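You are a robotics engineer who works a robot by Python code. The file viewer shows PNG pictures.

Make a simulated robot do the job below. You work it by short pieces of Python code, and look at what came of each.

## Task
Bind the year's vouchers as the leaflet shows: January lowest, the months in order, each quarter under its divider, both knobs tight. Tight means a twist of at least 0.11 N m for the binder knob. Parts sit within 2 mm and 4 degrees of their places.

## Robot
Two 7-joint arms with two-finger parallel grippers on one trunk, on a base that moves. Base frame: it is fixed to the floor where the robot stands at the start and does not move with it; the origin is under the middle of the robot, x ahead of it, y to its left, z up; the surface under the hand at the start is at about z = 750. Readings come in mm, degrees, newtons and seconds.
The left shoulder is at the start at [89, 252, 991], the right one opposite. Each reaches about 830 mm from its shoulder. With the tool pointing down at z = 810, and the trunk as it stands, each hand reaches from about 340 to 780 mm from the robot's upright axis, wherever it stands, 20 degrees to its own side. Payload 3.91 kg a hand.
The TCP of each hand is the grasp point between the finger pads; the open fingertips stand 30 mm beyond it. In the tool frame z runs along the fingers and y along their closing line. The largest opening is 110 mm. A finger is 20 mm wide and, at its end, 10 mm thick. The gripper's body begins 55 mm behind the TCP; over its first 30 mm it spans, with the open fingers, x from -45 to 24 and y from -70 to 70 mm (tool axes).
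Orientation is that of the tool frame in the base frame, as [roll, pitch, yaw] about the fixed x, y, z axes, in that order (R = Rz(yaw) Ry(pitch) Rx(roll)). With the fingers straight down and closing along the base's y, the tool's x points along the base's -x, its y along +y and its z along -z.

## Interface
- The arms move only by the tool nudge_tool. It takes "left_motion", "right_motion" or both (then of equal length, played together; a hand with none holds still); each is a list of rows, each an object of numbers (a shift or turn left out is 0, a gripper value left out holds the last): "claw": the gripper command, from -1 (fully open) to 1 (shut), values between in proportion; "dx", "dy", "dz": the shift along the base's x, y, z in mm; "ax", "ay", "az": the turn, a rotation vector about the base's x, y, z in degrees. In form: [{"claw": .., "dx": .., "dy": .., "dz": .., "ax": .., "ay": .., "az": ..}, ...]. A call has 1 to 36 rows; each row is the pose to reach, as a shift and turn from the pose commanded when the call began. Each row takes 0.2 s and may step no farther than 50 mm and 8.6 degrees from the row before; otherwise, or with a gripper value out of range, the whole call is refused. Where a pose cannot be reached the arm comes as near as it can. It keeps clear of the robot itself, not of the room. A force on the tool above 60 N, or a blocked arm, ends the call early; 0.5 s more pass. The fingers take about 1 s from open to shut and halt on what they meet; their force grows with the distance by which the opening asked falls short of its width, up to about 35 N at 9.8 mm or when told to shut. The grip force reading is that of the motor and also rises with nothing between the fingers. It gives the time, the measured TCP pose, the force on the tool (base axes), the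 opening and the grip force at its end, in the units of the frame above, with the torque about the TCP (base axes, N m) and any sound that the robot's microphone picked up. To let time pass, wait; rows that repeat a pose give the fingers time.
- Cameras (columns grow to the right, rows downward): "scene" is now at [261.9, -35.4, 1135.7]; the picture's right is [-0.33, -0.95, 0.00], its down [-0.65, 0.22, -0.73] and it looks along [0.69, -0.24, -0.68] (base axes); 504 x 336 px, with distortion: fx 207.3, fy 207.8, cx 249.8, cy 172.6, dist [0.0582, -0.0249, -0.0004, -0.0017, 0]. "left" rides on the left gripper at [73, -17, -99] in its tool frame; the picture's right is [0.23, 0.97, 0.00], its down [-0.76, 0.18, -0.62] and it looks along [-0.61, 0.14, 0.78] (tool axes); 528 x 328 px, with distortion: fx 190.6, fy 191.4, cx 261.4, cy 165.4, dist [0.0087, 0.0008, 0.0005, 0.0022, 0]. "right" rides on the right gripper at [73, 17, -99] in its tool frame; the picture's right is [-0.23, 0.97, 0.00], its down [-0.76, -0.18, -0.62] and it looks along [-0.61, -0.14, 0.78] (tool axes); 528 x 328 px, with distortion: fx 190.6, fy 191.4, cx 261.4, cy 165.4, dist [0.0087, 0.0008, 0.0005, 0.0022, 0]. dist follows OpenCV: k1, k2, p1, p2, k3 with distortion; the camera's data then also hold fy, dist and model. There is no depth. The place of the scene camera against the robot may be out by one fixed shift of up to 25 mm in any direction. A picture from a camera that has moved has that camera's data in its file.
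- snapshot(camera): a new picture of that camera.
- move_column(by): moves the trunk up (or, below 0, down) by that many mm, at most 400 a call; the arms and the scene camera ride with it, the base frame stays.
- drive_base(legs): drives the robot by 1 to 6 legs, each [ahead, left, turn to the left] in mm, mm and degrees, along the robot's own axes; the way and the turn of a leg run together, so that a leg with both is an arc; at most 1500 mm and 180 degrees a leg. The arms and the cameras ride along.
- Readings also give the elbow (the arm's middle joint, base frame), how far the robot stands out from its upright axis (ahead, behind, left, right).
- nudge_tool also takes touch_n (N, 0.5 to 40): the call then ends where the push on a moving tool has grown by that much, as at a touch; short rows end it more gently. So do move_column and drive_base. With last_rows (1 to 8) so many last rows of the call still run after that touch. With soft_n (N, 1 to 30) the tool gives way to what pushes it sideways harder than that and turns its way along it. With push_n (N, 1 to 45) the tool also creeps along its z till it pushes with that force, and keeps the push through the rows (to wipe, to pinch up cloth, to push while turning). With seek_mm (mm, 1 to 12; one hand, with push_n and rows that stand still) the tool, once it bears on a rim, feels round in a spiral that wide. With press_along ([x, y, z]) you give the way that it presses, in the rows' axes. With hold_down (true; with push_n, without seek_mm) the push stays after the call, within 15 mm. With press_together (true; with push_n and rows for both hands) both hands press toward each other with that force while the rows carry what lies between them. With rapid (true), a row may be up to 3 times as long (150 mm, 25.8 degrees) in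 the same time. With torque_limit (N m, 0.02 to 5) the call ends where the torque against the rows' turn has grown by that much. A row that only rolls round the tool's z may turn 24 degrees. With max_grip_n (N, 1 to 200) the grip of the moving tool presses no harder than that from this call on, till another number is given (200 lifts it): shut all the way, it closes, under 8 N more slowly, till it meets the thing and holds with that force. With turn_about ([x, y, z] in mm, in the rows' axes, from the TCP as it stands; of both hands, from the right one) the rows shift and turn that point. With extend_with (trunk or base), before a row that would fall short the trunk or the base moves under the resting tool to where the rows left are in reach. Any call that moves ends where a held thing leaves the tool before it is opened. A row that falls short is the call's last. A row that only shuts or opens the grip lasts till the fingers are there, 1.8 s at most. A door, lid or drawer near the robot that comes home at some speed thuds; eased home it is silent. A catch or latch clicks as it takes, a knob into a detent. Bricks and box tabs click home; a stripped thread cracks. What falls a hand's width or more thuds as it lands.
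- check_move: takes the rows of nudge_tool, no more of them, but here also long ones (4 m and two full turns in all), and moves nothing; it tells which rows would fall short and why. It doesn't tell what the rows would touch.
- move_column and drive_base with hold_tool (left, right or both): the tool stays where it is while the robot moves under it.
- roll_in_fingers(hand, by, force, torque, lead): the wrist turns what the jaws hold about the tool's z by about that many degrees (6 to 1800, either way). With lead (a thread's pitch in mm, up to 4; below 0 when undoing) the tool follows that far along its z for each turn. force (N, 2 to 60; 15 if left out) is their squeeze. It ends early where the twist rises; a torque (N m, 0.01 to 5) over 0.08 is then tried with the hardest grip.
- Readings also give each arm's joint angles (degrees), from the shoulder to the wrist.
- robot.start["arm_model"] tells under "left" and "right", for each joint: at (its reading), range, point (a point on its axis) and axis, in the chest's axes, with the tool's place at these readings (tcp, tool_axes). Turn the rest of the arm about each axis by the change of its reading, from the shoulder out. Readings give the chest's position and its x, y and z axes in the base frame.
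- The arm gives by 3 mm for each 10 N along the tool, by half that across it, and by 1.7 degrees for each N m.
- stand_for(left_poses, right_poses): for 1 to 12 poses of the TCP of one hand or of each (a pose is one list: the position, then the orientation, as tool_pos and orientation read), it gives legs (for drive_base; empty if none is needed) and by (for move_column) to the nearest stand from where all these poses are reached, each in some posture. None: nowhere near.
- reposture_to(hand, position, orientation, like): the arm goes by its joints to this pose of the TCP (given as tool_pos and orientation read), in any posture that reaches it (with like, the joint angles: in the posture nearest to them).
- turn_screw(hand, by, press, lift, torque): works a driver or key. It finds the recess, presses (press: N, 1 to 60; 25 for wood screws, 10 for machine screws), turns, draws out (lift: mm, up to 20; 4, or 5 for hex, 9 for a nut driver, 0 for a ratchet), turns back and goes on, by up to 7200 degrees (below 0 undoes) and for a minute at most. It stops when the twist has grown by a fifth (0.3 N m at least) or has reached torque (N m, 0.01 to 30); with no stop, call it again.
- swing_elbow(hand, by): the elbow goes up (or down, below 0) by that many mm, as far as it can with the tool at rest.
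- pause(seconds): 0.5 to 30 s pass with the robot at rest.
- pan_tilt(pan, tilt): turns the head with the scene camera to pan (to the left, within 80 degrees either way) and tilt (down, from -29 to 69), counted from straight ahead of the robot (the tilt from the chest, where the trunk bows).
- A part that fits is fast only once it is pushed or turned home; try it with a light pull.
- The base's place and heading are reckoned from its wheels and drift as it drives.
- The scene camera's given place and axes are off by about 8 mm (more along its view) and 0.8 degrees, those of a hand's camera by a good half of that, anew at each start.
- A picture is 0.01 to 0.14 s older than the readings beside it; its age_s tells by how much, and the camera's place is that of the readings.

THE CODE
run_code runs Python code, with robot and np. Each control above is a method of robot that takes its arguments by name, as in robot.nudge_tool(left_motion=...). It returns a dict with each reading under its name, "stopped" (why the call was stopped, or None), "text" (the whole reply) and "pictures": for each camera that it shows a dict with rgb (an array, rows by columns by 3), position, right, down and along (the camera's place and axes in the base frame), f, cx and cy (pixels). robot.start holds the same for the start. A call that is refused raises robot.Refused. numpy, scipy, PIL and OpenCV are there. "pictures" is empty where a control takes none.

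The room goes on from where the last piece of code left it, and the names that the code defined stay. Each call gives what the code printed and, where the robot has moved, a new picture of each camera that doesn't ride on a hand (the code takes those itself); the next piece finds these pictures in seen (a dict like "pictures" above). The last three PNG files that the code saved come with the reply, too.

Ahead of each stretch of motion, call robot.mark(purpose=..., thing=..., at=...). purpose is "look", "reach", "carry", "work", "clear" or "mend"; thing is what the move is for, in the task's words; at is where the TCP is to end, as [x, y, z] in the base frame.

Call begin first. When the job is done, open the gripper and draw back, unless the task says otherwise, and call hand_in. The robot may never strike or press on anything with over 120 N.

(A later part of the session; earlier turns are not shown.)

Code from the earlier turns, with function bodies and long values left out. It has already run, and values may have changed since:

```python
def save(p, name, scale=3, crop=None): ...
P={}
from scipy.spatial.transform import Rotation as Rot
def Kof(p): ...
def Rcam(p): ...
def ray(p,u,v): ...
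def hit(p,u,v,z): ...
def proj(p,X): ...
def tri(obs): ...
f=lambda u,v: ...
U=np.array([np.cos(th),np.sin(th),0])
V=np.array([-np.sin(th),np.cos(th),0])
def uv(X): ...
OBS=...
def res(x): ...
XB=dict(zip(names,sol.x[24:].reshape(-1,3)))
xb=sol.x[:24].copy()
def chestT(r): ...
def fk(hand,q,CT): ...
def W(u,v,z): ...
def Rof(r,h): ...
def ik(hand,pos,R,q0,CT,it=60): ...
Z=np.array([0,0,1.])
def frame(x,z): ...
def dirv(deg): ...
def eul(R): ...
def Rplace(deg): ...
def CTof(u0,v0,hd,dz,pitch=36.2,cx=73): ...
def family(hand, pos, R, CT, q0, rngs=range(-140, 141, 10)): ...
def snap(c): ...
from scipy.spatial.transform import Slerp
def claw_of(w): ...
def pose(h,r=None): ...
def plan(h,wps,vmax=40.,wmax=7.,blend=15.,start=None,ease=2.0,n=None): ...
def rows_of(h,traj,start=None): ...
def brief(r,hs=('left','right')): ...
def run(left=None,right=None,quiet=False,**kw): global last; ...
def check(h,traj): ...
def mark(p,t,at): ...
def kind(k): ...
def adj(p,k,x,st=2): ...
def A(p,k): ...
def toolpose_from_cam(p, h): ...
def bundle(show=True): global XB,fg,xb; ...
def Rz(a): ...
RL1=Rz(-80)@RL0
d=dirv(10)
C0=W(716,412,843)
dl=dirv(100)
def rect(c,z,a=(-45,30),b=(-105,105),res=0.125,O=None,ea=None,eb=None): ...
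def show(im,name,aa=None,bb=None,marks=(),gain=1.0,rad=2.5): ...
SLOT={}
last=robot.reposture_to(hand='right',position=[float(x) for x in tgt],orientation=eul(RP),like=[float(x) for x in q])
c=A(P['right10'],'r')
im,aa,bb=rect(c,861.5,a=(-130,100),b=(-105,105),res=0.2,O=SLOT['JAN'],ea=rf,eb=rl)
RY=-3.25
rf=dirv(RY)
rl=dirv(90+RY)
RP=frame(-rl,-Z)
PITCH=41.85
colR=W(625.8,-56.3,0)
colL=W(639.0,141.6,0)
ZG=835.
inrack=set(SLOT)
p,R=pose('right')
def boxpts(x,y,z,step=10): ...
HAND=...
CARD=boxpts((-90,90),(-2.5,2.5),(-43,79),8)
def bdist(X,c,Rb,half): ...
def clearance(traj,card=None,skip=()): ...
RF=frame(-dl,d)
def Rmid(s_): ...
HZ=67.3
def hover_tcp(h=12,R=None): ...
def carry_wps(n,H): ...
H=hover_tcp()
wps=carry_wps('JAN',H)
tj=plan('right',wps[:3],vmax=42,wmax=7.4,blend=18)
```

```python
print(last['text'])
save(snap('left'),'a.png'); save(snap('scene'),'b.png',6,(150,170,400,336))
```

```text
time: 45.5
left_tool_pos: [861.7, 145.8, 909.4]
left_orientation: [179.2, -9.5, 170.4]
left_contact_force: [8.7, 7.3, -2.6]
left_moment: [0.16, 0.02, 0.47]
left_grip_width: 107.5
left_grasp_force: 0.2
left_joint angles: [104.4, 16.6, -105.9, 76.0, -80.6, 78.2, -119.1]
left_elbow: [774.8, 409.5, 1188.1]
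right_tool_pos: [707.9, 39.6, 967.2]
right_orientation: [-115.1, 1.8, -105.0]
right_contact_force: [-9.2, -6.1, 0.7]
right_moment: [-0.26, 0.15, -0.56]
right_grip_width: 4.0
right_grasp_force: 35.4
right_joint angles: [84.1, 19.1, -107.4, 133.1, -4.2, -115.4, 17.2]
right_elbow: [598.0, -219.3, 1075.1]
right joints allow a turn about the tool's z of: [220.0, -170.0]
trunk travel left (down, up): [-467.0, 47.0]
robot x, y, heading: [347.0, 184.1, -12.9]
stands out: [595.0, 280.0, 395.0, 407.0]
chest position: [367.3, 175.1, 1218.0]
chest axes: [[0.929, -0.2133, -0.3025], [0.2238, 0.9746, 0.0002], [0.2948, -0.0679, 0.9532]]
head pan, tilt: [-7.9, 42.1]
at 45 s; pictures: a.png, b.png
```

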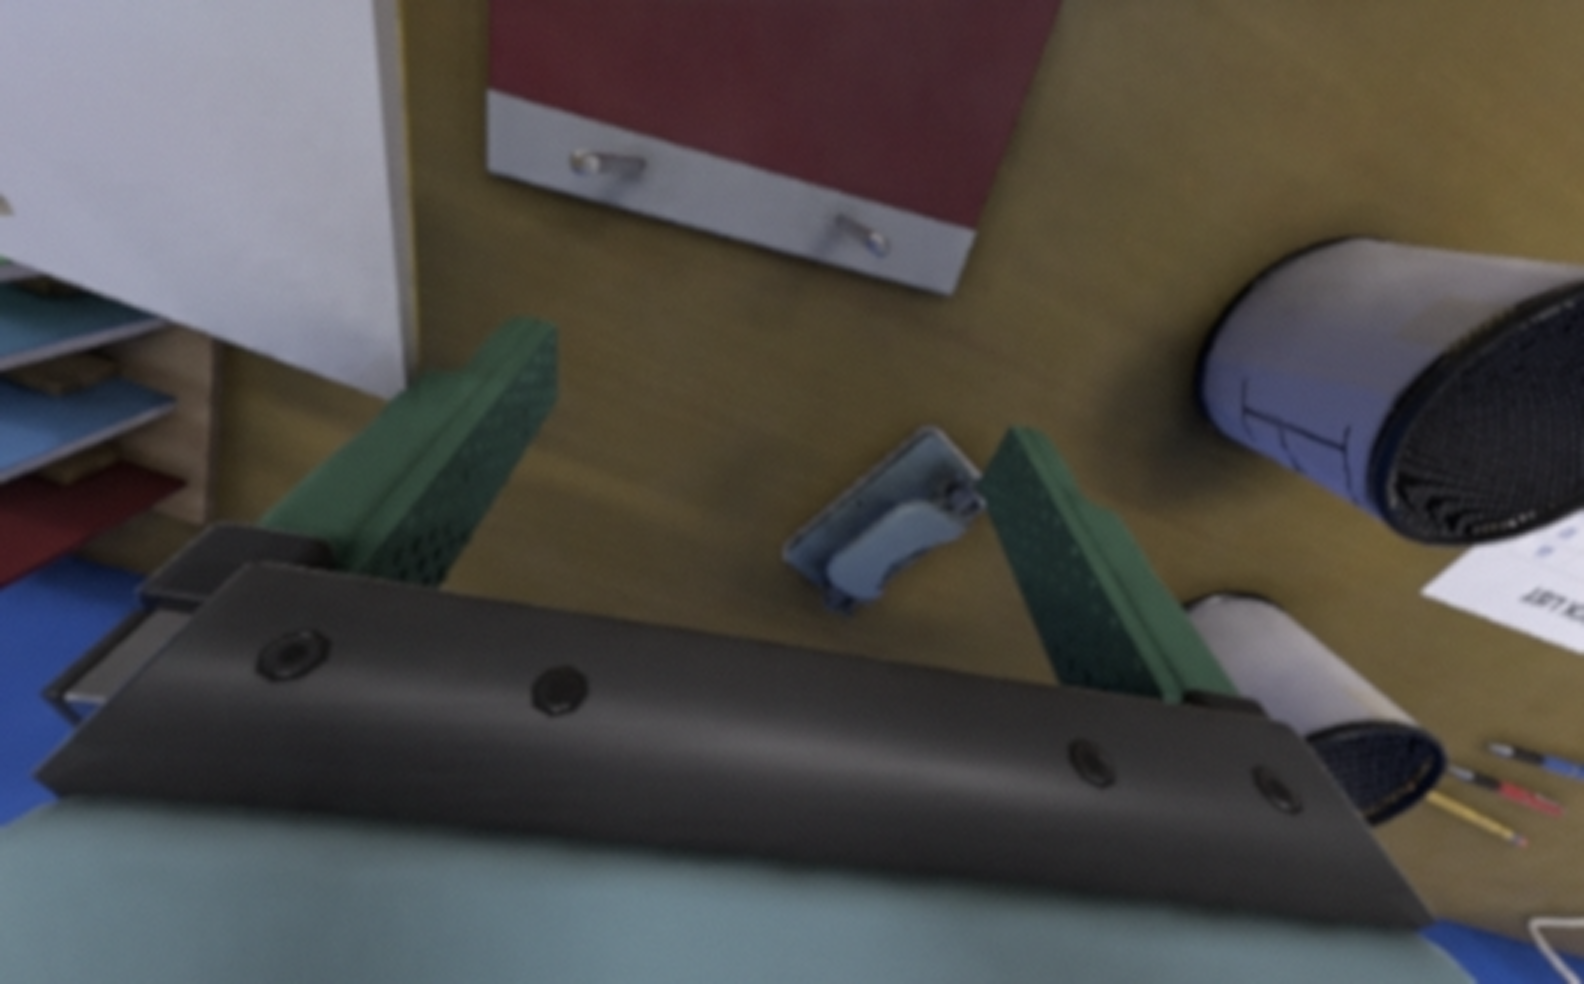

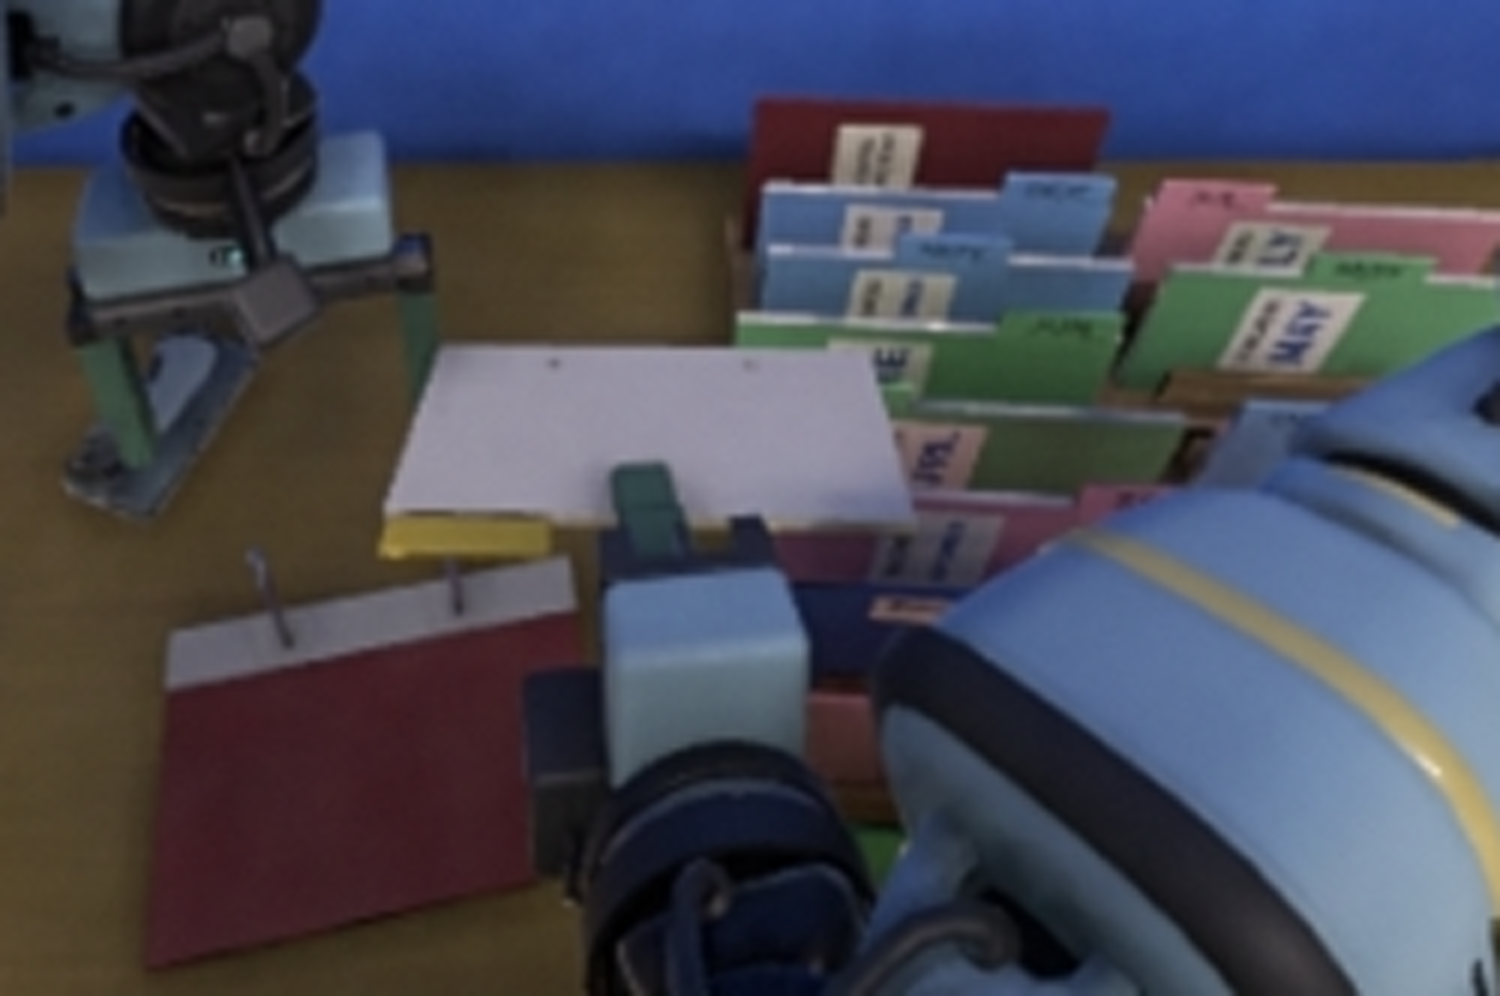

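```python
P['s13']=snap('scene');P['l13']=snap('left');P['r13']=snap('right')
cs,cl,cr=A(P['s13'],'s'),A(P['l13'],'l'),A(P['r13'],'r')
p,R=pose('right')
def inplane(c,u,v,y=0.,p=None,R=None):
    if p is None: p,R=pose('right')
    o,dd=ray(c,u,v); o=R.T@(o-p); dd=R.T@dd; return o+dd*(y-o[1])/dd[1]
g=lambda x,y:((x+.5)/6-.5+150,(y+.5)/6-.5+170)
for n,q_ in dict(FL=(440,345),FR=(868,352),NL=(386,513),NR=(912,522),h1=(553,363),h2=(750,365),tipL=(615,465),tipR=(665,465)).items(): print(n,inplane(cs,*g(*q_),-2.5 if n[0]!='t' else -12))
print('left cam corner',inplane(cl,*f(406,400),-2.5))
for n in ('covTL','covTR','DECTL','NOVTL','JUNTL'): print(n,((proj(cs,XB[n])[0]-[150,170])*6+2.5).round())
save(P['s13'],'a.png',10,(270,175,400,265))
save(P['right12'],'b.png',5,(140,0,340,215))
save(P['right11'],'c.png',5,(140,0,340,215))
```

```text
FL [-71.86  -2.5  130.67]
FR [103.34  -2.5   99.8 ]
NL [-87.87  -2.5   26.29]
NR [85.54 -2.5  -1.89]
h1 [-25.64  -2.5  109.8 ]
h2 [53.44 -2.5  96.92]
tipL [ -9.53 -12.    27.61]
tipR [  7.51 -12.    25.24]
left cam corner [-72.42  -2.5  131.81]
covTL [756.  99.]
covTR [1112.  113.]
DECTL [766. 187.]
NOVTL [769. 250.]
JUNTL [775. 321.]
at 45 s; pictures: a.png, b.png, c.png
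```

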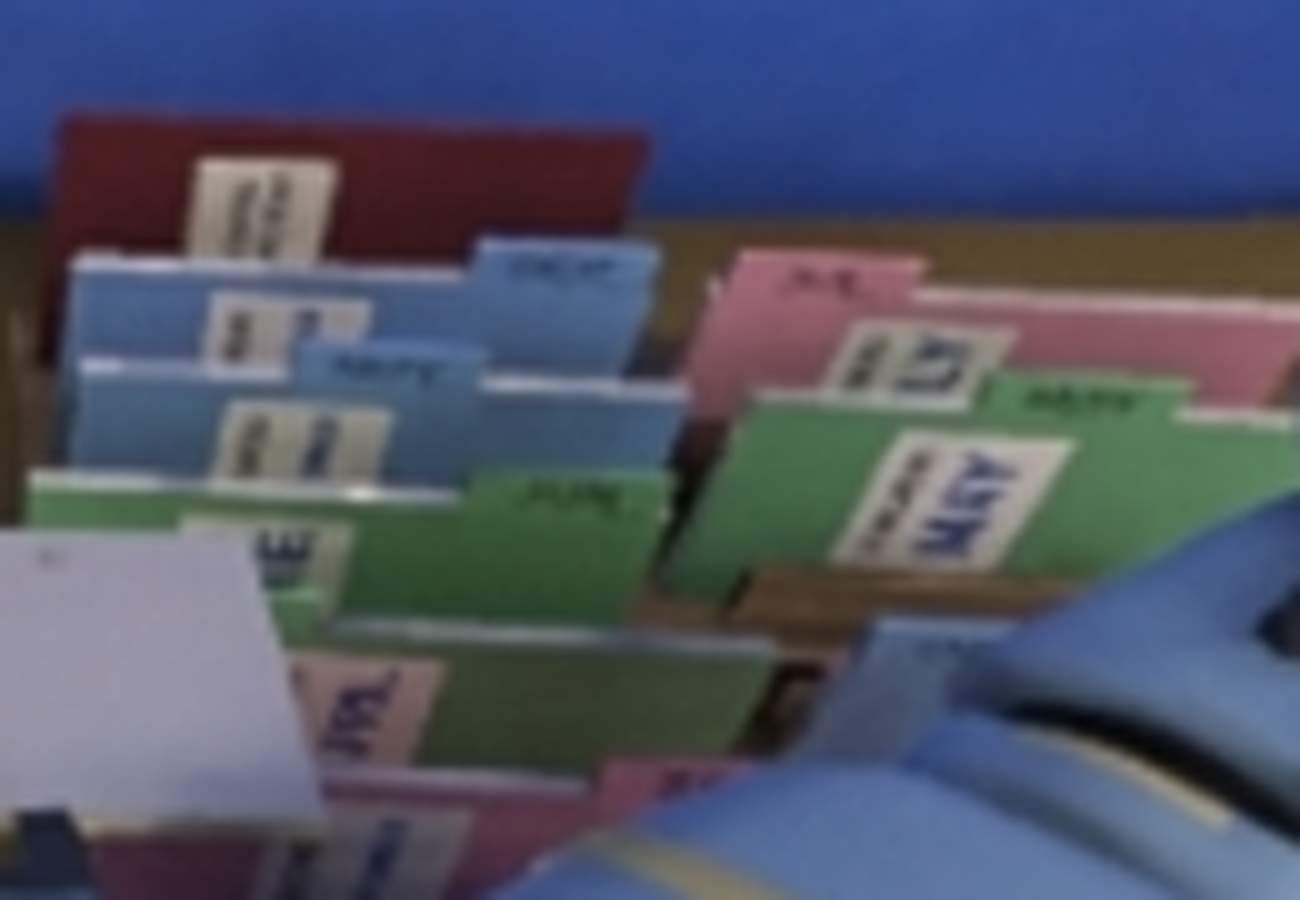

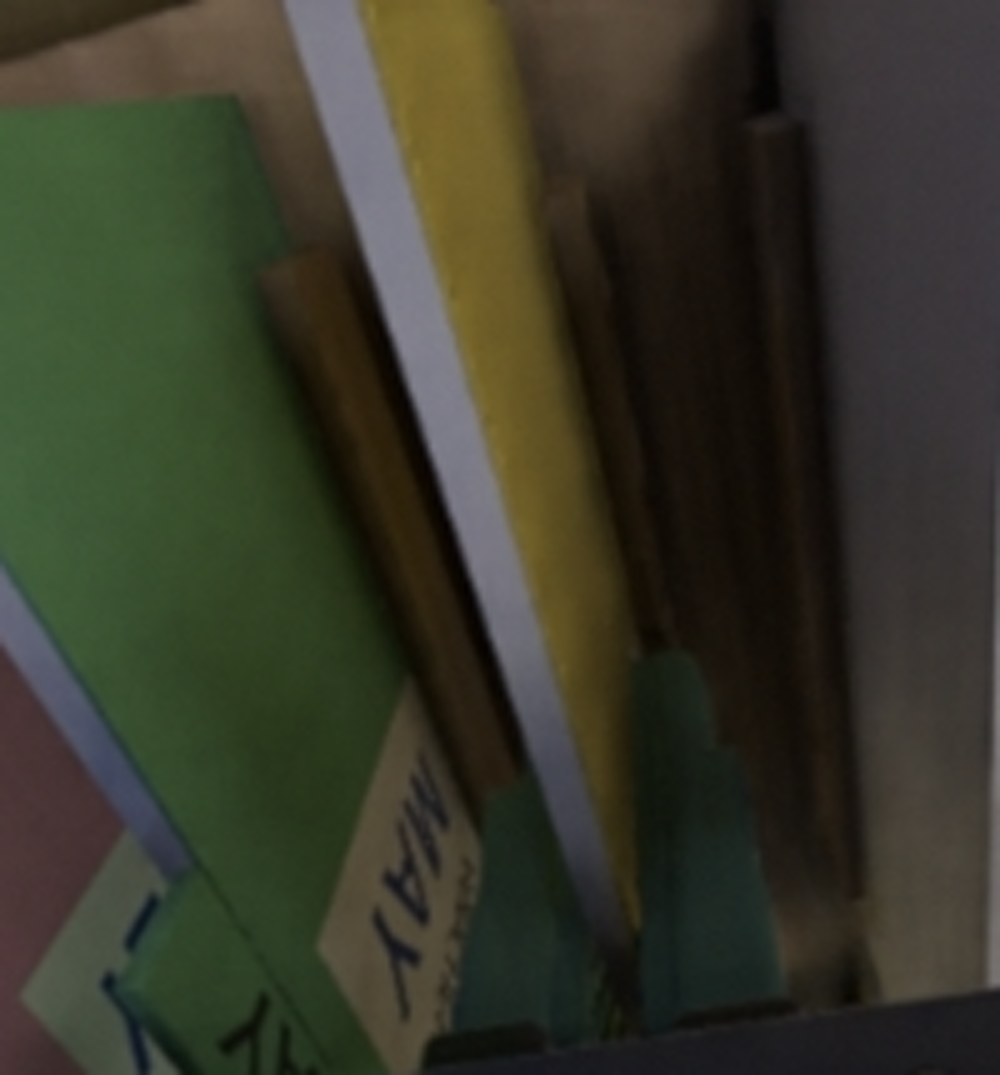

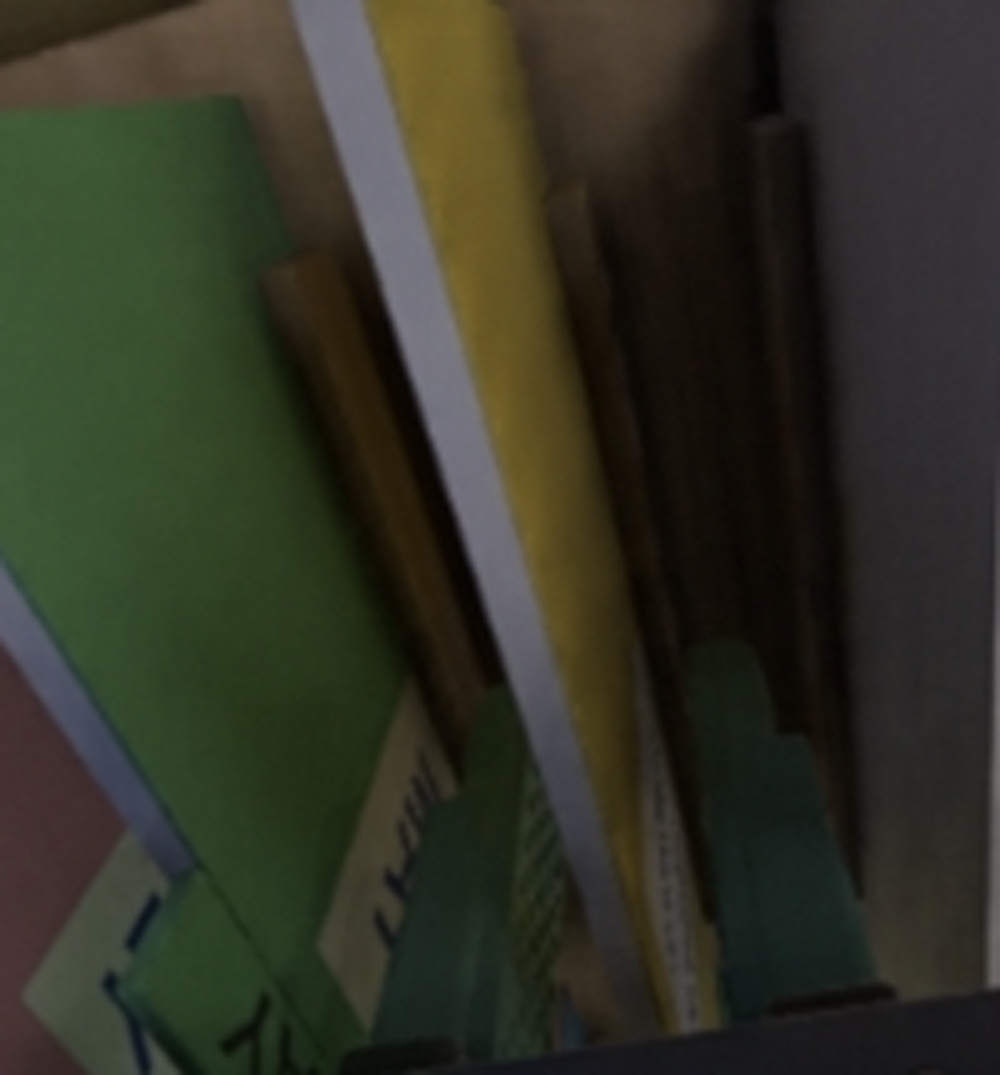

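```python
def Ry(a): return Rot.from_euler('y',a,degrees=True).as_matrix()
dR=Ry(10); dp=np.array([1.9,0,37.5])
CARD2=CARD@dR.T+dp
RS=frame(dirv(-2),-Z); pS=W(555,271,829)
Rt=RS@dR.T; pt=pS-Rt@dp
p,R=pose('right')
wps=[(p-28*U-8*V+8*Z,R,None),(W(590,272,1015),Slerp([0,1],Rot.from_matrix([R,Rt]))(0.55).as_matrix(),None),(pt+125*Z,Rt,None),(pt+6*Z,Rt,None)]
tj=plan('right',wps,vmax=35,wmax=7,blend=12)
print(len(tj),clearance(tj[1:],CARD2)); print(check('right',tj))
```

```text
22 [('Lfing', (10.9, 0)), ('Q2', (32.0, 16)), ('Q3', (32.9, 20)), ('Lbody', (41.4, 0)), ('SEP', (42.7, 0)), ('Lcam', (43.8, 0))]
right hand would fall short: row 5, 6, 7, 8, 9, 10, 11, 12, 13, 14 (row 5: joint 4 at its end (1 is at the shoulder); short by 4.0 mm and 3.0 degrees; another posture of the arm reaches the last pose; with extend_with the robot looks for a place from which the rows are in reach)
at 45 s; pictures: scene
```

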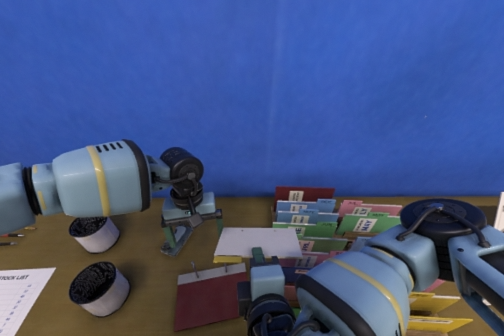

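```python
pS=W(600,270,829); pt=pS-Rt@dp
Rm_=Slerp([0,1],Rot.from_matrix([R,Rt]))(0.5).as_matrix()
wps=[(p-14*U-14*V+4*Z,R,None),(W(645,268,1003),Rm_,None),(pt+110*Z+8*U,Rt,None),(pt+6*Z,Rt,None)]
tj=plan('right',wps,vmax=35,wmax=7,blend=12)
print(len(tj),clearance(tj[1:],CARD2)); ck=check('right',tj); print(ck)
Xc=CARD2@Rt.T+pt; print((Xc@V).min(),(Xc@V).max(),Xc[:,2].min())
```

```text
22 [('Lfing', (6.8, 0)), ('Q2', (18.8, 20)), ('SEP', (28.3, 12)), ('Q3', (33.4, 19)), ('Q4', (34.4, 20)), ('APR', (39.1, 11))]
every row is in reach
264.36056822922717 275.63943177077283 750.0
at 45 s; pictures: scene
```

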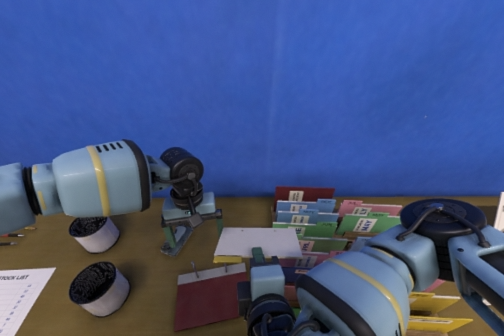

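```python
mark('mend','January vouchers',pt)
run(right=tj); brief(last,['left'])
P['s14']=snap('scene');P['r14']=snap('right'); save(P['r14'],'a.png'); save(P['s14'],'b.png',6,(150,170,400,336))
```

```text
t 50.1 stopped: None []
  right [606.08 271.99 873.3 ] [179.9, 11.0, -22.7] F [1.0, 0.2, -0.9] M [0.01, 0.01, 0.05] w 3.9 34.5 q [98.1, 24.4, -107.0, 111.1, 85.3, -72.4, -83.5] elb [ 654.  -19. 1154.]
t 50.1 stopped: None []
  left [751.03 435.27 912.  ] [179.7, -9.7, 169.4] F [0.9, 0.6, -0.2] M [-0.01, -0.01, -0.01] w 108.5 0.0 q [104.5, 16.4, -105.7, 76.5, -80.4, 78.0, -119.5] elb [ 580.  659. 1186.]
at 50 s; pictures: scene, a.png, b.png
```

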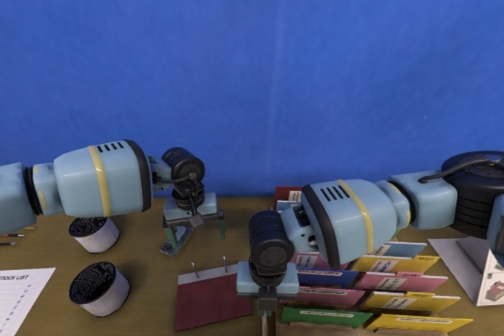

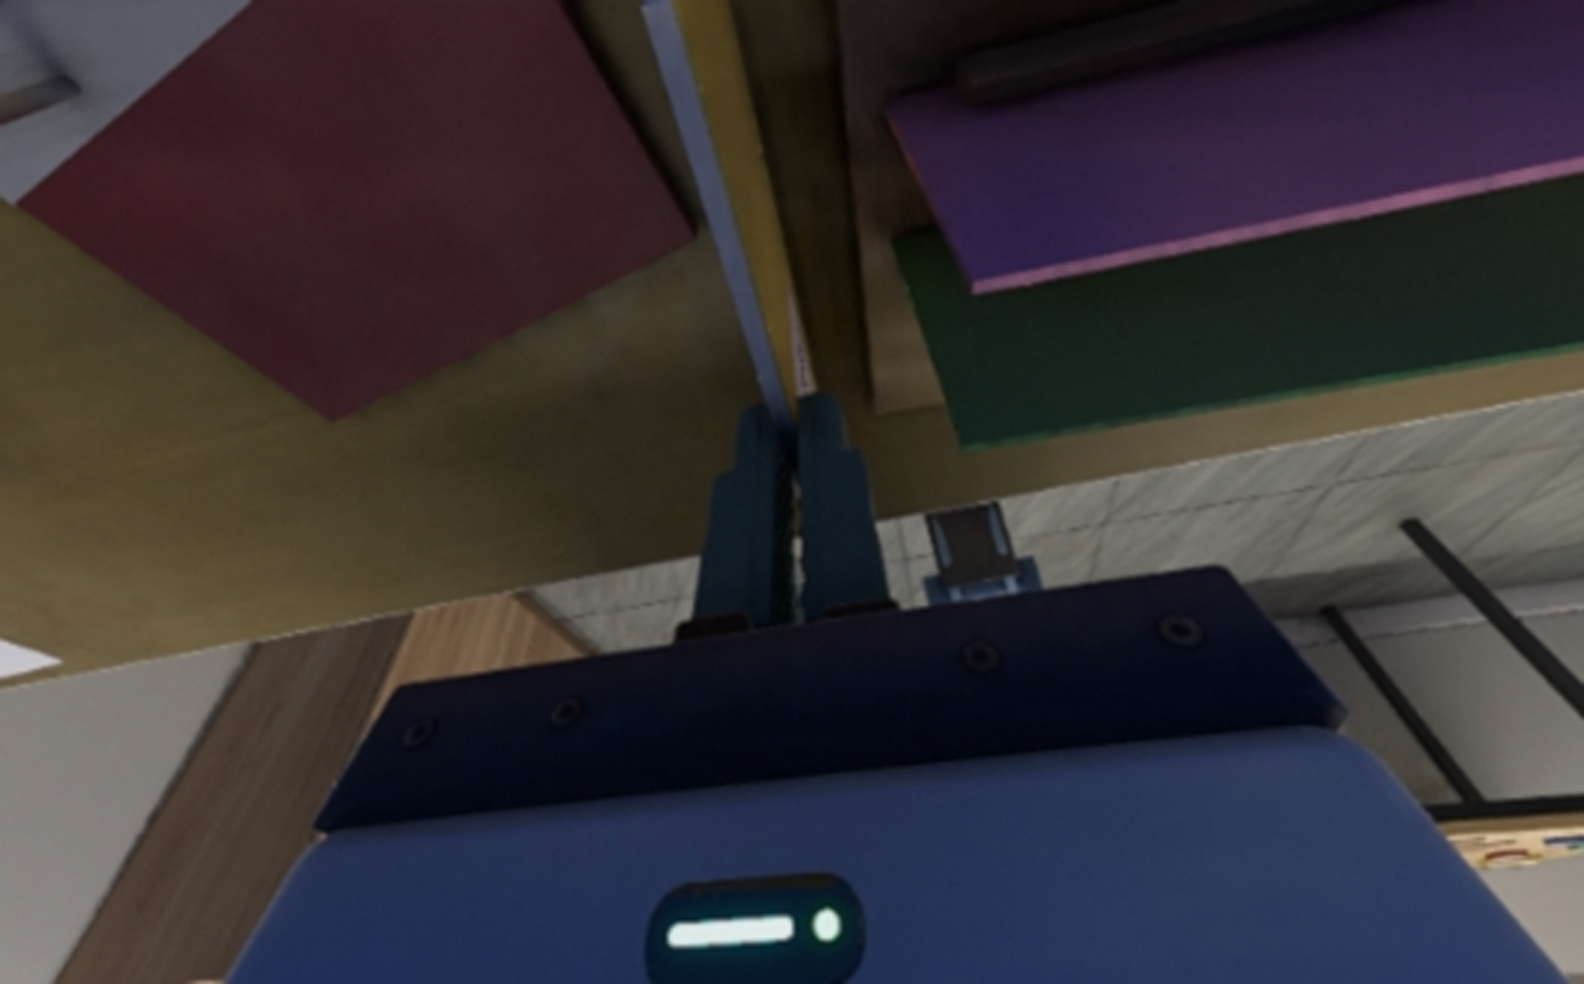

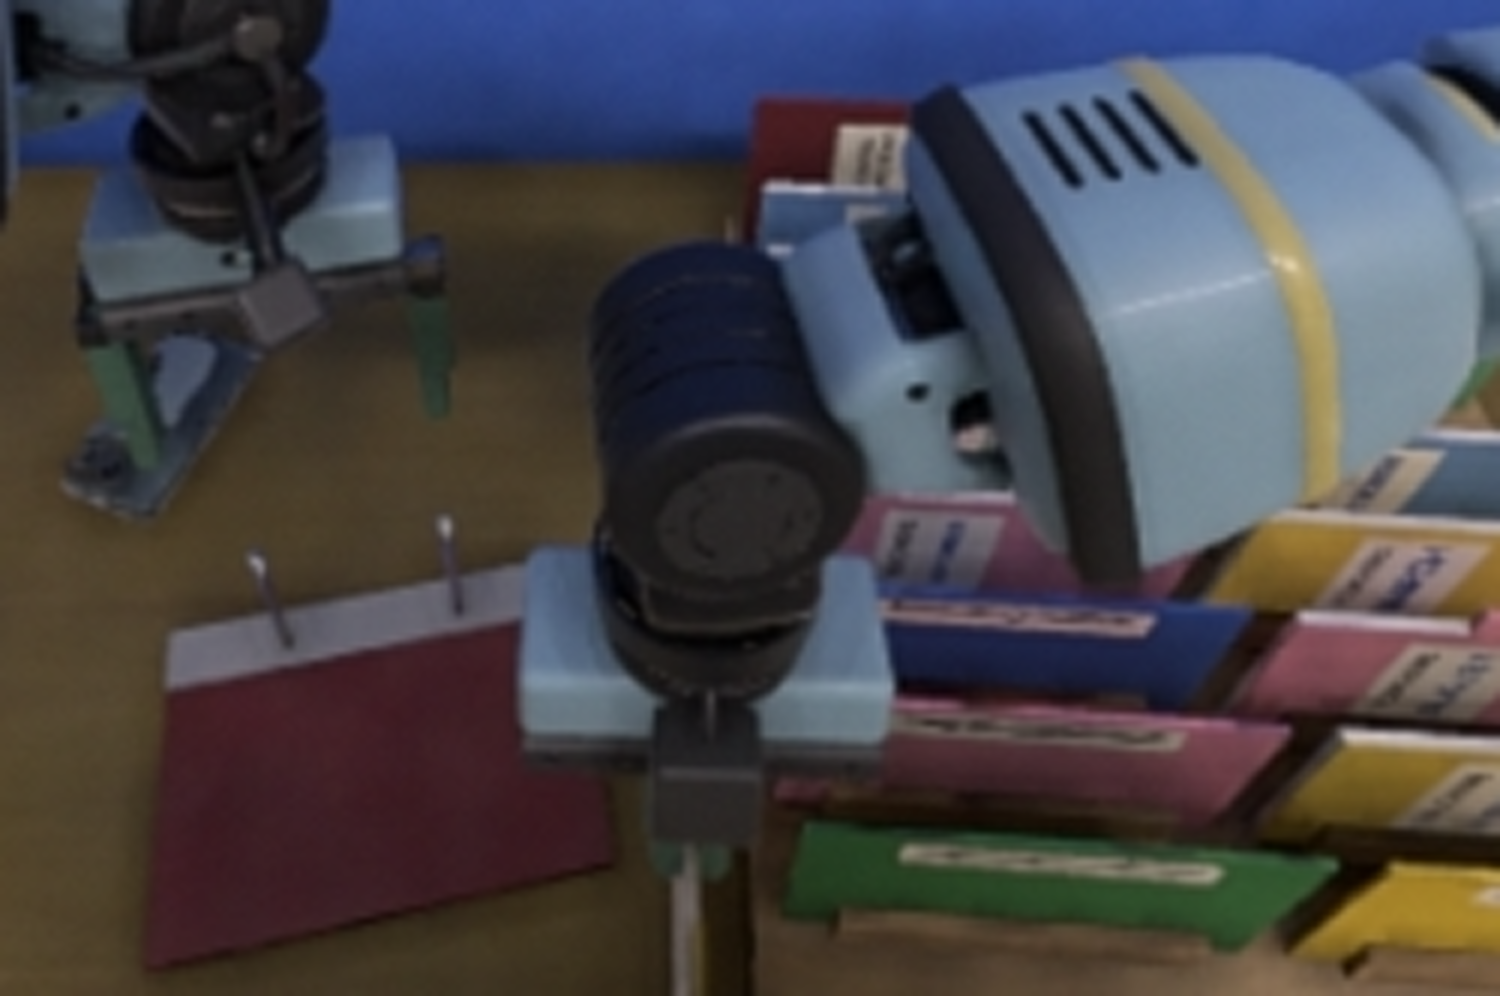

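```python
p,R=pose('right')
run(right=[(p-3*Z,R,None),(p-6*Z,R,None),(p-9*Z,R,None),(p-12*Z,R,None)],touch_n=3)
p,R=pose('right'); print(p[2]-pt[2])
pS2=p+R@dp; print(uv(pS2))
mark('mend','January vouchers',pS2)
tj=[(p,R,claw_of(10))]*2+plan('right',[(np.r_[pS2[:2],829],RS,claw_of(10))],vmax=14,wmax=4,start=(p,R,claw_of(10)))
run(right=tj)
p,R=pose('right'); run(right=[(p,R,1.0)])
P['r15']=snap('right'); save(P['r15'],'a.png')
```

```text
t 51.2 stopped: stopped in row 3 (right hand): the force on the tool changed by as much as was asked; the commanded pose now lies on the row's line, as far along as the tool got []
  right [607.62 272.47 870.6 ] [180.0, 10.9, -22.7] F [-0.6, 0.8, 0.2] M [-0.02, -0.06, -0.02] w 3.9 35.3 q [97.9, 24.4, -107.1, 110.9, 85.0, -72.3, -83.5] elb [ 654.  -18. 1151.]
4.339777724475084
[602.39 272.65 833.42]
t 53.8 stopped: None []
  right [601.94 271.93 828.8 ] [179.9, 0.4, -22.7] F [-0.3, -0.2, 0.0] M [0.0, -0.01, -0.03] w 10.1 0.0 q [94.9, 22.2, -112.5, 113.7, 67.5, -70.7, -72.5] elb [ 650.  -13. 1134.]
t 54.4 stopped: None []
  right [600.05 272.39 828.3 ] [179.9, 0.4, -22.7] F [0.6, 0.8, 1.0] M [-0.01, -0.02, 0.03] w 4.4 34.7 q [94.9, 22.1, -112.4, 113.6, 67.5, -70.7, -72.5] elb [ 653.   -9. 1132.]
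at 54 s; pictures: scene, a.png
```

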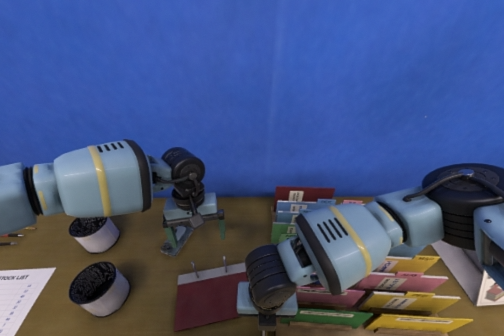

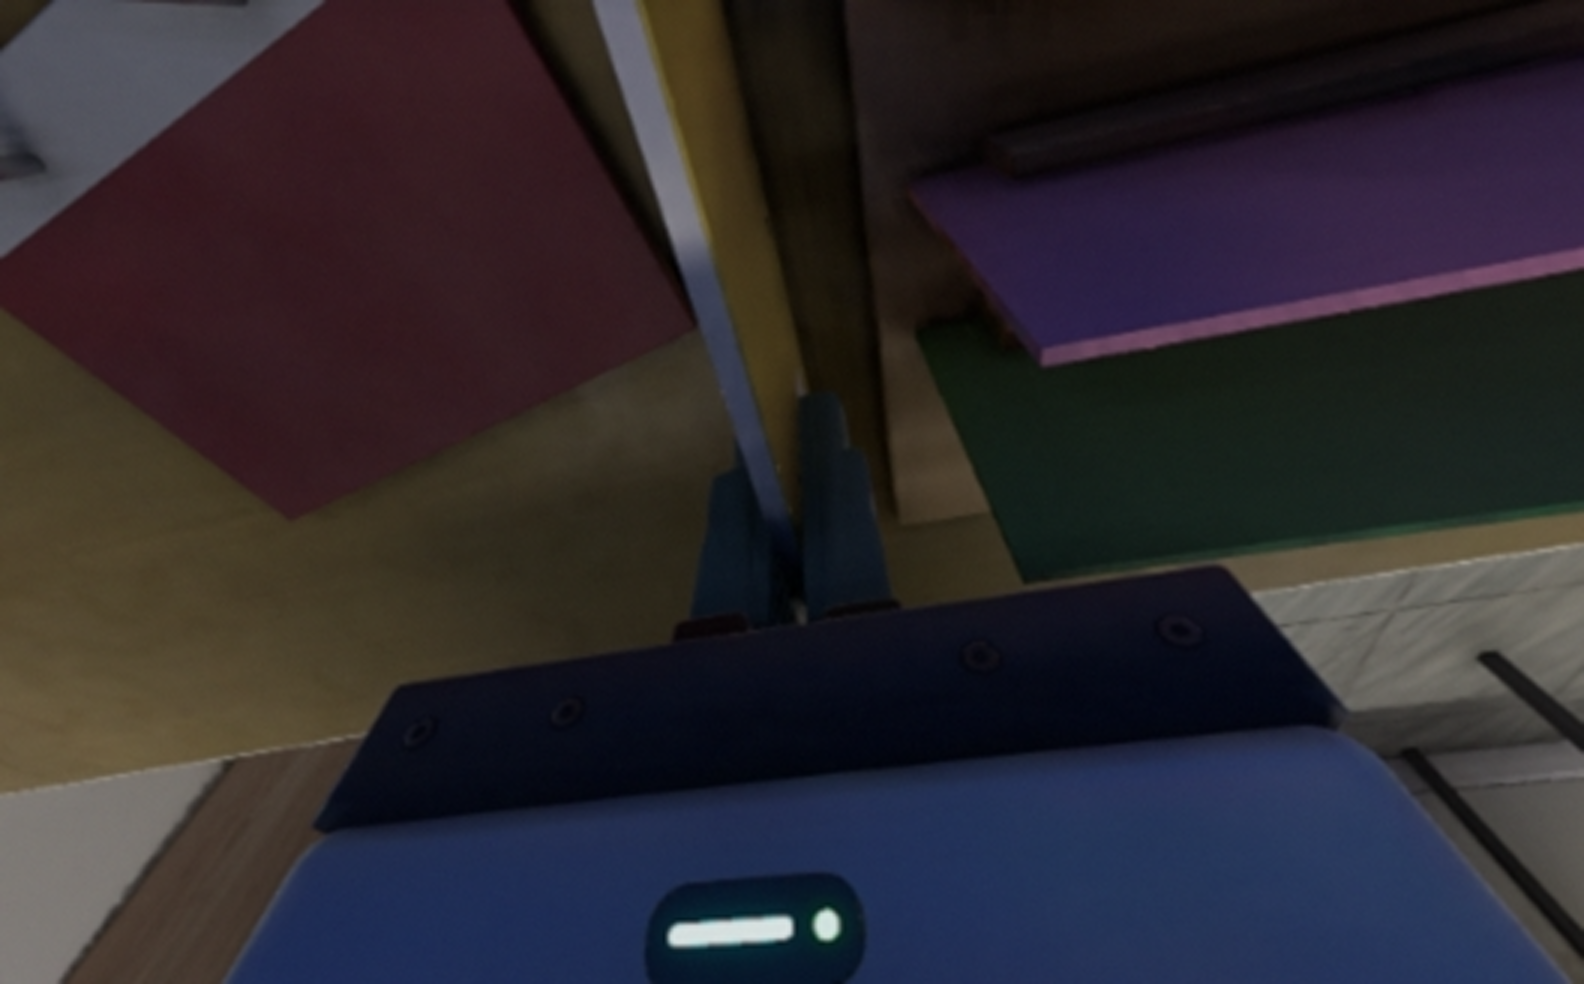

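```python
RF2=frame(dl,d)
def Rcar(s1,s2): return Rmid(s1)@Rz(-180*s2)
print(np.degrees(Rot.from_matrix(Rcar(0,0.5)@RS.T).magnitude()),np.degrees(Rot.from_matrix(Rcar(1,1)@RF2.T).magnitude()))
H=hover_tcp(12,RF2); p,R=pose('right')
wps=[(p+35*Z,R,None),(W(612,315,925),Rcar(0.35,0.66),None),(W(628,370,915),Rcar(0.7,0.85),None),(H+16*Z-10*d-4*dl,RF2,None),(H,RF2,None,0.6)]
tj=plan('right',wps,vmax=35,wmax=7.4,blend=12)
print(len(tj),clearance(tj,CARD)); print(check('right',tj))
def simq(tj,step=2):
    q=np.array(last['right_joint angles']); CT=chestT(last)
    for i,(p,R,c) in enumerate(tj):
        q,e,pts=ik('right',p,R,q,CT)
        if i%step==0 or i==len(tj)-1: print(i,uv(p).round(),q.round(),uv(pts[3]).round(),round(e,1))
simq(tj)
```

```text
1.2500000000000207 2.0617015982409366e-14
23 [('posts', (12.1, 22)), ('Lcam', (17.2, 9)), ('Q2', (17.4, 0)), ('Lfing', (21.1, 20)), ('Q3', (25.9, 0)), ('SEP', (36.0, 0))]
right hand would fall short: row 20, 21, 22, 23 (row 20: the arm would meet the robot's body; short by 11.0 mm and 9.0 degrees; no clear posture reaches the last pose from here; it does with the base 0.0 mm ahead and 100.0 to the left; it does with the tool turned by [3.0, 15.0, 0.0] degrees about the base axes; with extend_with the robot looks for a place from which the rows are in reach)
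0 [600. 272. 830.] [  95.   22. -112.  114.   68.  -71.  -72.] [ 654.  -11. 1131.] 0.0
2 [601. 277. 870.] [ 100.   21. -111.  119.   68.  -75.  -71.] [ 660.   -5. 1157.] 0.0
4 [605. 291. 891.] [ 104.   17. -113.  122.   61.  -80.  -72.] [ 666.   23. 1178.] 0.0
6 [609. 305. 911.] [ 107.   12. -115.  125.   54.  -84.  -73.] [ 668.   51. 1197.] 0.0
8 [613. 320. 924.] [ 110.    6. -118.  127.   48.  -88.  -75.] [ 667.   84. 1214.] 0.0
10 [618. 336. 921.] [ 112.   -2. -123.  124.   44.  -93.  -79.] [ 658.  129. 1219.] 0.0
12 [623. 352. 918.] [ 113.  -10. -129.  120.   40.  -97.  -83.] [ 645.  170. 1222.] 0.0
14 [627. 368. 915.] [ 113.  -17. -135.  117.   36. -100.  -87.] [ 627.  208. 1222.] 0.0
16 [632. 378. 902.] [ 109.  -23. -141.  110.   32. -106.  -95.] [ 611.  233. 1195.] 0.0
18 [637. 387. 887.] [ 100.  -23. -144.  102.   21. -114. -109.] [ 606.  231. 1148.] 0.0
20 [643. 396. 869.] [  94.  -23. -147.   94.   12. -115. -122.] [ 598.  229. 1115.] 9.6
22 [650. 400. 858.] [  90.  -21. -147.   90.    5. -115. -125.] [ 596.  217. 1093.] 1.7
at 54 s; pictures: scene
```

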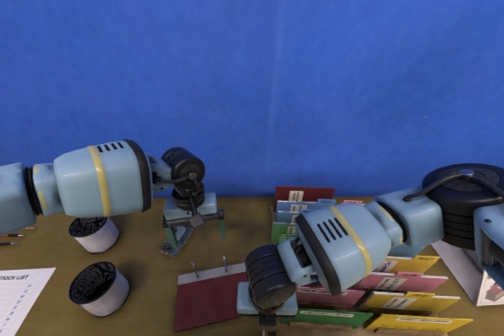

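```python
c=A(P['right9'],'r')
for z in (80,150): print(z,[uv(hit(c,*f(*q_),z)).round() for q_ in [(1250,240),(1245,310),(1222,420),(1210,470),(1430,275),(1380,470)]])
x0,y0,h0=last['robot x, y, heading']; print(uv(np.array([x0,y0,0])),h0)
def shifted(du,dv,dh,p,R):
    # where the pose lies for me now, if I stood shifted
    o=np.array([x0,y0,0]); Q=Rz(-dh); return Q@(p-(o+du*U+dv*V))+o, Q@R
p,R=pose('right')
for du,dv,dh in [(0,40,0),(0,70,0),(0,100,0),(-30,50,0),(-30,80,0),(0,50,10),(-20,50,10),(-30,30,15),(-40,0,20),(0,80,8)]:
    out=[]
    for zt in (858,815):
        Hs,Rs=shifted(du,dv,dh,np.r_[H[:2],zt],RF2); Hb,_=shifted(du,dv,dh,np.r_[H[:2],zt]-70*d,RF2)
        t=robot.check_move(right_motion=rows_of('right',[(p+60*Z,R,None),(Hs+20*Z,Rs,None),(Hs,Rs,None),(Hb,Rs,None)]))['text']
        out.append(t[:110])
    print((du,dv,dh),out)
```

```text
80 [array([ -7., 344.,  80.]), array([-23., 473.,  80.]), array([-23., 713.,  80.]), array([-20., 843.,  80.]), array([-316.,  494.,   80.]), array([-373.,  943.,   80.])]
150 [array([ 39., 313., 150.]), array([ 24., 434., 150.]), array([ 24., 657., 150.]), array([ 27., 779., 150.]), array([-250.,  453.,  150.]), array([-302.,  872.,  150.])]
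[259.52 294.87   0.  ] -12.9
(0, 40, 0) ["right hand would fall short: row 2, 3, 4 (row 2: the arm would meet the robot's body; short by 22.0 mm and 28.", "right hand would fall short: row 2, 3, 4 (row 2: the arm would meet the robot's body; short by 19.0 mm and 21."]
(0, 70, 0) ["right hand would fall short: row 2, 3, 4 (row 2: the arm would meet the robot's body; short by 16.0 mm and 26.", 'right hand would fall short: row 2, 3, 4 (row 2: joint 3, 6 at its end (1 is at the shoulder); short by 15.0 m']
(0, 100, 0) ['right hand would fall short: row 2, 3, 4 (row 2: joint 3, 6 at its end (1 is at the shoulder); short by 11.0 m', 'right hand would fall short: row 2, 3, 4 (row 2: joint 3, 6 at its end (1 is at the shoulder); short by 14.0 m']
(-30, 50, 0) ['every row is in reach', 'every row is in reach']
(-30, 80, 0) ['right hand would fall short: row 2, 3, 4 (row 2: joint 3, 6 at its end (1 is at the shoulder); short by 11.0 m', 'every row is in reach']
(0, 50, 10) ['right hand would fall short: row 2, 3, 4 (row 2: joint 3, 6 at its end (1 is at the shoulder); short by 11.0 m', 'right hand would fall short: row 2, 3, 4 (row 2: joint 3, 6 at its end (1 is at the shoulder); short by 14.0 m']
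(-20, 50, 10) ['right hand would fall short: row 2, 3, 4 (row 2: joint 3, 6 at its end (1 is at the shoulder); short by 12.0 m', 'right hand would fall short: row 2, 3, 4 (row 2: joint 3, 6 at its end (1 is at the shoulder); short by 15.0 m']
(-30, 30, 15) ['right hand would fall short: row 2, 3, 4 (row 2: joint 3, 6 at its end (1 is at the shoulder); short by 13.0 m', 'right hand would fall short: row 2, 3, 4 (row 2: joint 3, 6 at its end (1 is at the shoulder); short by 17.0 m']
(-40, 0, 20) ['right hand would fall short: row 2, 3, 4 (row 2: joint 3, 6 at its end (1 is at the shoulder); short by 14.0 m', 'right hand would fall short: row 2, 3, 4 (row 2: joint 3, 6 at its end (1 is at the shoulder); short by 16.0 m']
(0, 80, 8) ['right hand would fall short: row 2, 3, 4 (row 2: joint 3, 6 at its end (1 is at the shoulder); short by 10.0 m', 'right hand would fall short: row 2, 3, 4 (row 2: joint 3, 6 at its end (1 is at the shoulder); short by 16.0 m']
at 54 s; pictures: scene
```

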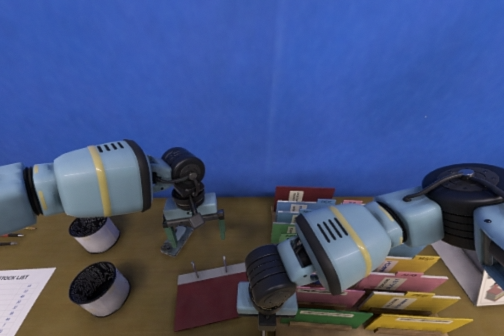

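```python
p,R=pose('right'); CT=chestT(last)
for phi,wu,wv in [(35,480,300),(40,480,300),(40,490,280),(45,490,280),(45,500,300),(50,500,270),(50,490,250),(55,500,260)]:
    dd=dirv(phi); Rf=frame(dirv(phi+90),dd); out=[]
    T=W(wu,wv,0)+190*dd
    for zt in (858,815):
        Ht=T+zt*Z; Rm_=Slerp([0,1],Rot.from_matrix([R,Rf]))(0.6).as_matrix()
        t=robot.check_move(right_motion=rows_of('right',[(p+50*Z,R,None),((p+Ht)/2+80*Z,Rm_,None),(Ht+20*Z,Rf,None),(Ht,Rf,None),(Ht-65*dd,Rf,None)]))['text']
        out.append(t[:120])
    F=family('right',T+830*Z,Rf,CT,[70,10,-100,95,-20,-80,-150]); a=min(F,key=lambda a:abs(a[1][2]-1020))
    print((phi,wu,wv),'posts',uv(T+67*dd)[:2].round(),a[0].round(),a[1].round(),out)
```

```text
(35, 480, 300) posts [691. 447.] [  77.    1. -135.   94.  -41.  -92. -144.] [ 607.   97. 1025.] ['every row is in reach', 'every row is in reach']
(40, 480, 300) posts [677. 465.] [  78.    1. -136.   94.  -43.  -89. -144.] [ 608.  101. 1028.] ['every row is in reach', 'every row is in reach']
(40, 490, 280) posts [687. 445.] [  74.    8. -130.   96.  -50.  -83. -147.] [ 603.   59. 1013.] ['every row is in reach', 'every row is in reach']
(45, 490, 280) posts [672. 462.] [  75.    8. -131.   96.  -52.  -80. -146.] [ 605.   62. 1016.] ['every row is in reach', 'every row is in reach']
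(45, 500, 300) posts [682. 482.] [  75.    5. -130.   92.  -50.  -78. -146.] [ 604.   77. 1017.] ['every row is in reach', 'every row is in reach']
(50, 500, 270) posts [665. 467.] [  76.    9. -132.   96.  -55.  -75. -144.] [ 609.   54. 1022.] ['every row is in reach', 'every row is in reach']
(50, 490, 250) posts [655. 447.] [  76.   12. -133.  100.  -57.  -77. -145.] [ 609.   38. 1021.] ['every row is in reach', 'every row is in reach']
(55, 500, 260) posts [647. 471.] [  77.   10. -133.   98.  -59.  -72. -143.] [ 612.   48. 1025.] ['every row is in reach', 'every row is in reach']
at 54 s; pictures: scene
```

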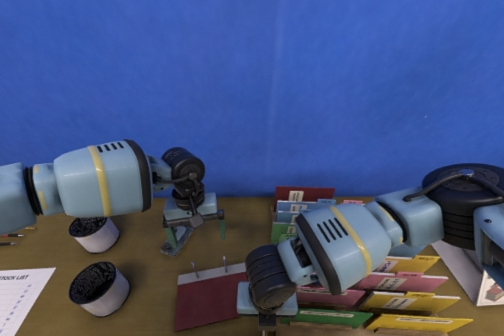

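```python
def seg_clear(a,b):
    X=a+(b-a)*np.linspace(0.25,1,25)[:,None]; Rr=np.array([rf,rl,Z]).T
    return min(bdist(X,SLOT[n]+Z*(756+top)/2,Rr,np.array([3,91,(top-756)/2])) for n,top in (('Q1',861),('Q2',861),('Q3',861),('FEB',879)))
for phi,wu,wv in [(40,470,300),(45,460,285),(50,460,275),(55,460,265),(55,445,270),(60,455,250),(60,440,260),(65,445,245),(50,445,280)]:
    dd=dirv(phi); Rf=frame(dirv(phi+90),dd); T=W(wu,wv,0)+190*dd
    Ht=T+822*Z; Rm_=Slerp([0,1],Rot.from_matrix([R,Rf]))(0.6).as_matrix()
    t=robot.check_move(right_motion=rows_of('right',[(p+50*Z,R,None),((p+Ht)/2+95*Z,Rm_,None),(Ht+50*Z,Rf,None),(Ht,Rf,None),(Ht-85*dd,Rf,None),(Ht-85*dd+60*Z,Rf,None)]))['text'][:130]
    F=family('right',T+830*Z,Rf,CT,[70,10,-100,95,-20,-80,-150]); o=[]
    for ez in (960,1020,1080):
        a=min(F,key=lambda a:abs(a[1][2]-ez)); o.append(round(seg_clear(a[2][5],a[2][3])))
        if ez==1020: aq=a
    print((phi,wu,wv),'posts',uv(T+67*dd)[:2].round(),aq[0].round(),aq[1].round(),o,t)
```

```text
(40, 470, 300) posts [667. 465.] [  77.    0. -136.   95.  -43.  -90. -145.] [ 606.  103. 1025.] [89, 88, 91] every row is in reach
(45, 460, 285) posts [642. 467.] [  78.    1. -138.   98.  -47.  -88. -145.] [ 607.   97. 1025.] [91, 91, 94] every row is in reach
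(50, 460, 275) posts [625. 472.] [  78.    2. -139.   99.  -50.  -86. -144.] [ 610.   93. 1029.] [91, 91, 94] every row is in reach
(55, 460, 265) posts [607. 476.] [  75.    7. -135.  100.  -58.  -77. -147.] [ 603.   62. 1013.] [90, 88, 93] every row is in reach
(55, 445, 270) posts [592. 481.] [  78.    1. -141.  101.  -53.  -84. -144.] [ 608.   97. 1027.] [94, 97, 101] every row is in reach
(60, 455, 250) posts [584. 473.] [  75.    9. -136.  102.  -62.  -75. -146.] [ 605.   53. 1015.] [92, 89, 92] every row is in reach
(60, 440, 260) posts [568. 483.] [  78.    1. -143.  102.  -56.  -82. -144.] [ 609.   94. 1028.] [95, 98, 98] every row is in reach
(65, 445, 245) posts [554. 478.] [  75.    8. -138.  103.  -64.  -73. -146.] [ 604.   56. 1015.] [94, 93, 96] every row is in reach
(50, 445, 280) posts [610. 477.] [  77.    0. -140.   99.  -49.  -87. -145.] [ 605.  101. 1024.] [94, 97, 102] every row is in reach
at 54 s; pictures: scene
```

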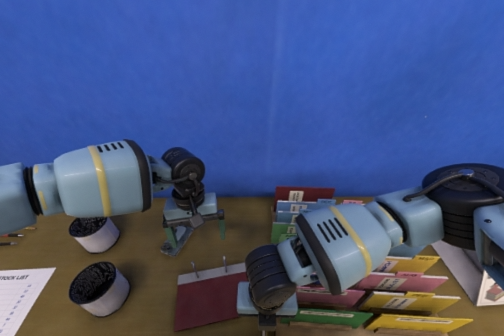

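```python
G=W(716,412,808)
mark('mend','binder base',G)
run(left=plan('left',[(G+78*Z,RL1,claw_of(102)),(G,RL1,claw_of(100))],vmax=28,blend=10))
p,R=pose('left'); run(left=[(p,R,1.0)],max_grip_n=25)
PHI=55; RL2=Rz(PHI-10)@RL1; G2=W(597,476,808)
mark('carry','binder base',G2)
p,R=pose('left')
tj=plan('left',[(p+8*Z,R,None,0.5),(G2+9*Z,RL2,None),(G2+0.7*Z,RL2,None,0.25)],vmax=22,wmax=6.5,blend=5); print(check('left',tj))
run(left=tj)
```

```text
t 56.2 stopped: None []
  left [715.68 412.82 805.9 ] [179.9, -0.1, 169.4] F [-0.8, 0.1, -0.2] M [-0.04, 0.01, 0.0] w 99.9 0.1 q [96.6, 15.0, -113.0, 83.8, -98.7, 63.5, -104.7] elb [ 576.  649. 1139.]
t 57.6 stopped: None []
  left [715.94 412.71 806.1 ] [179.9, -0.1, 169.4] F [0.0, 1.8, 0.8] M [-0.37, 0.19, -0.16] w 84.7 21.6 q [96.6, 15.0, -113.0, 83.8, -98.7, 63.5, -104.7] elb [ 576.  649. 1139.]
every row is in reach
t 60.5 stopped: None []
  left [596.9  476.23 809.9 ] [179.9, -0.4, -145.9] F [0.4, 0.2, -1.6] M [0.09, 0.13, 0.02] w 84.7 20.6 q [95.6, 33.3, -115.7, 113.7, -113.7, 65.3, -45.3] elb [ 527.  746. 1139.]
at 60 s; pictures: scene
```

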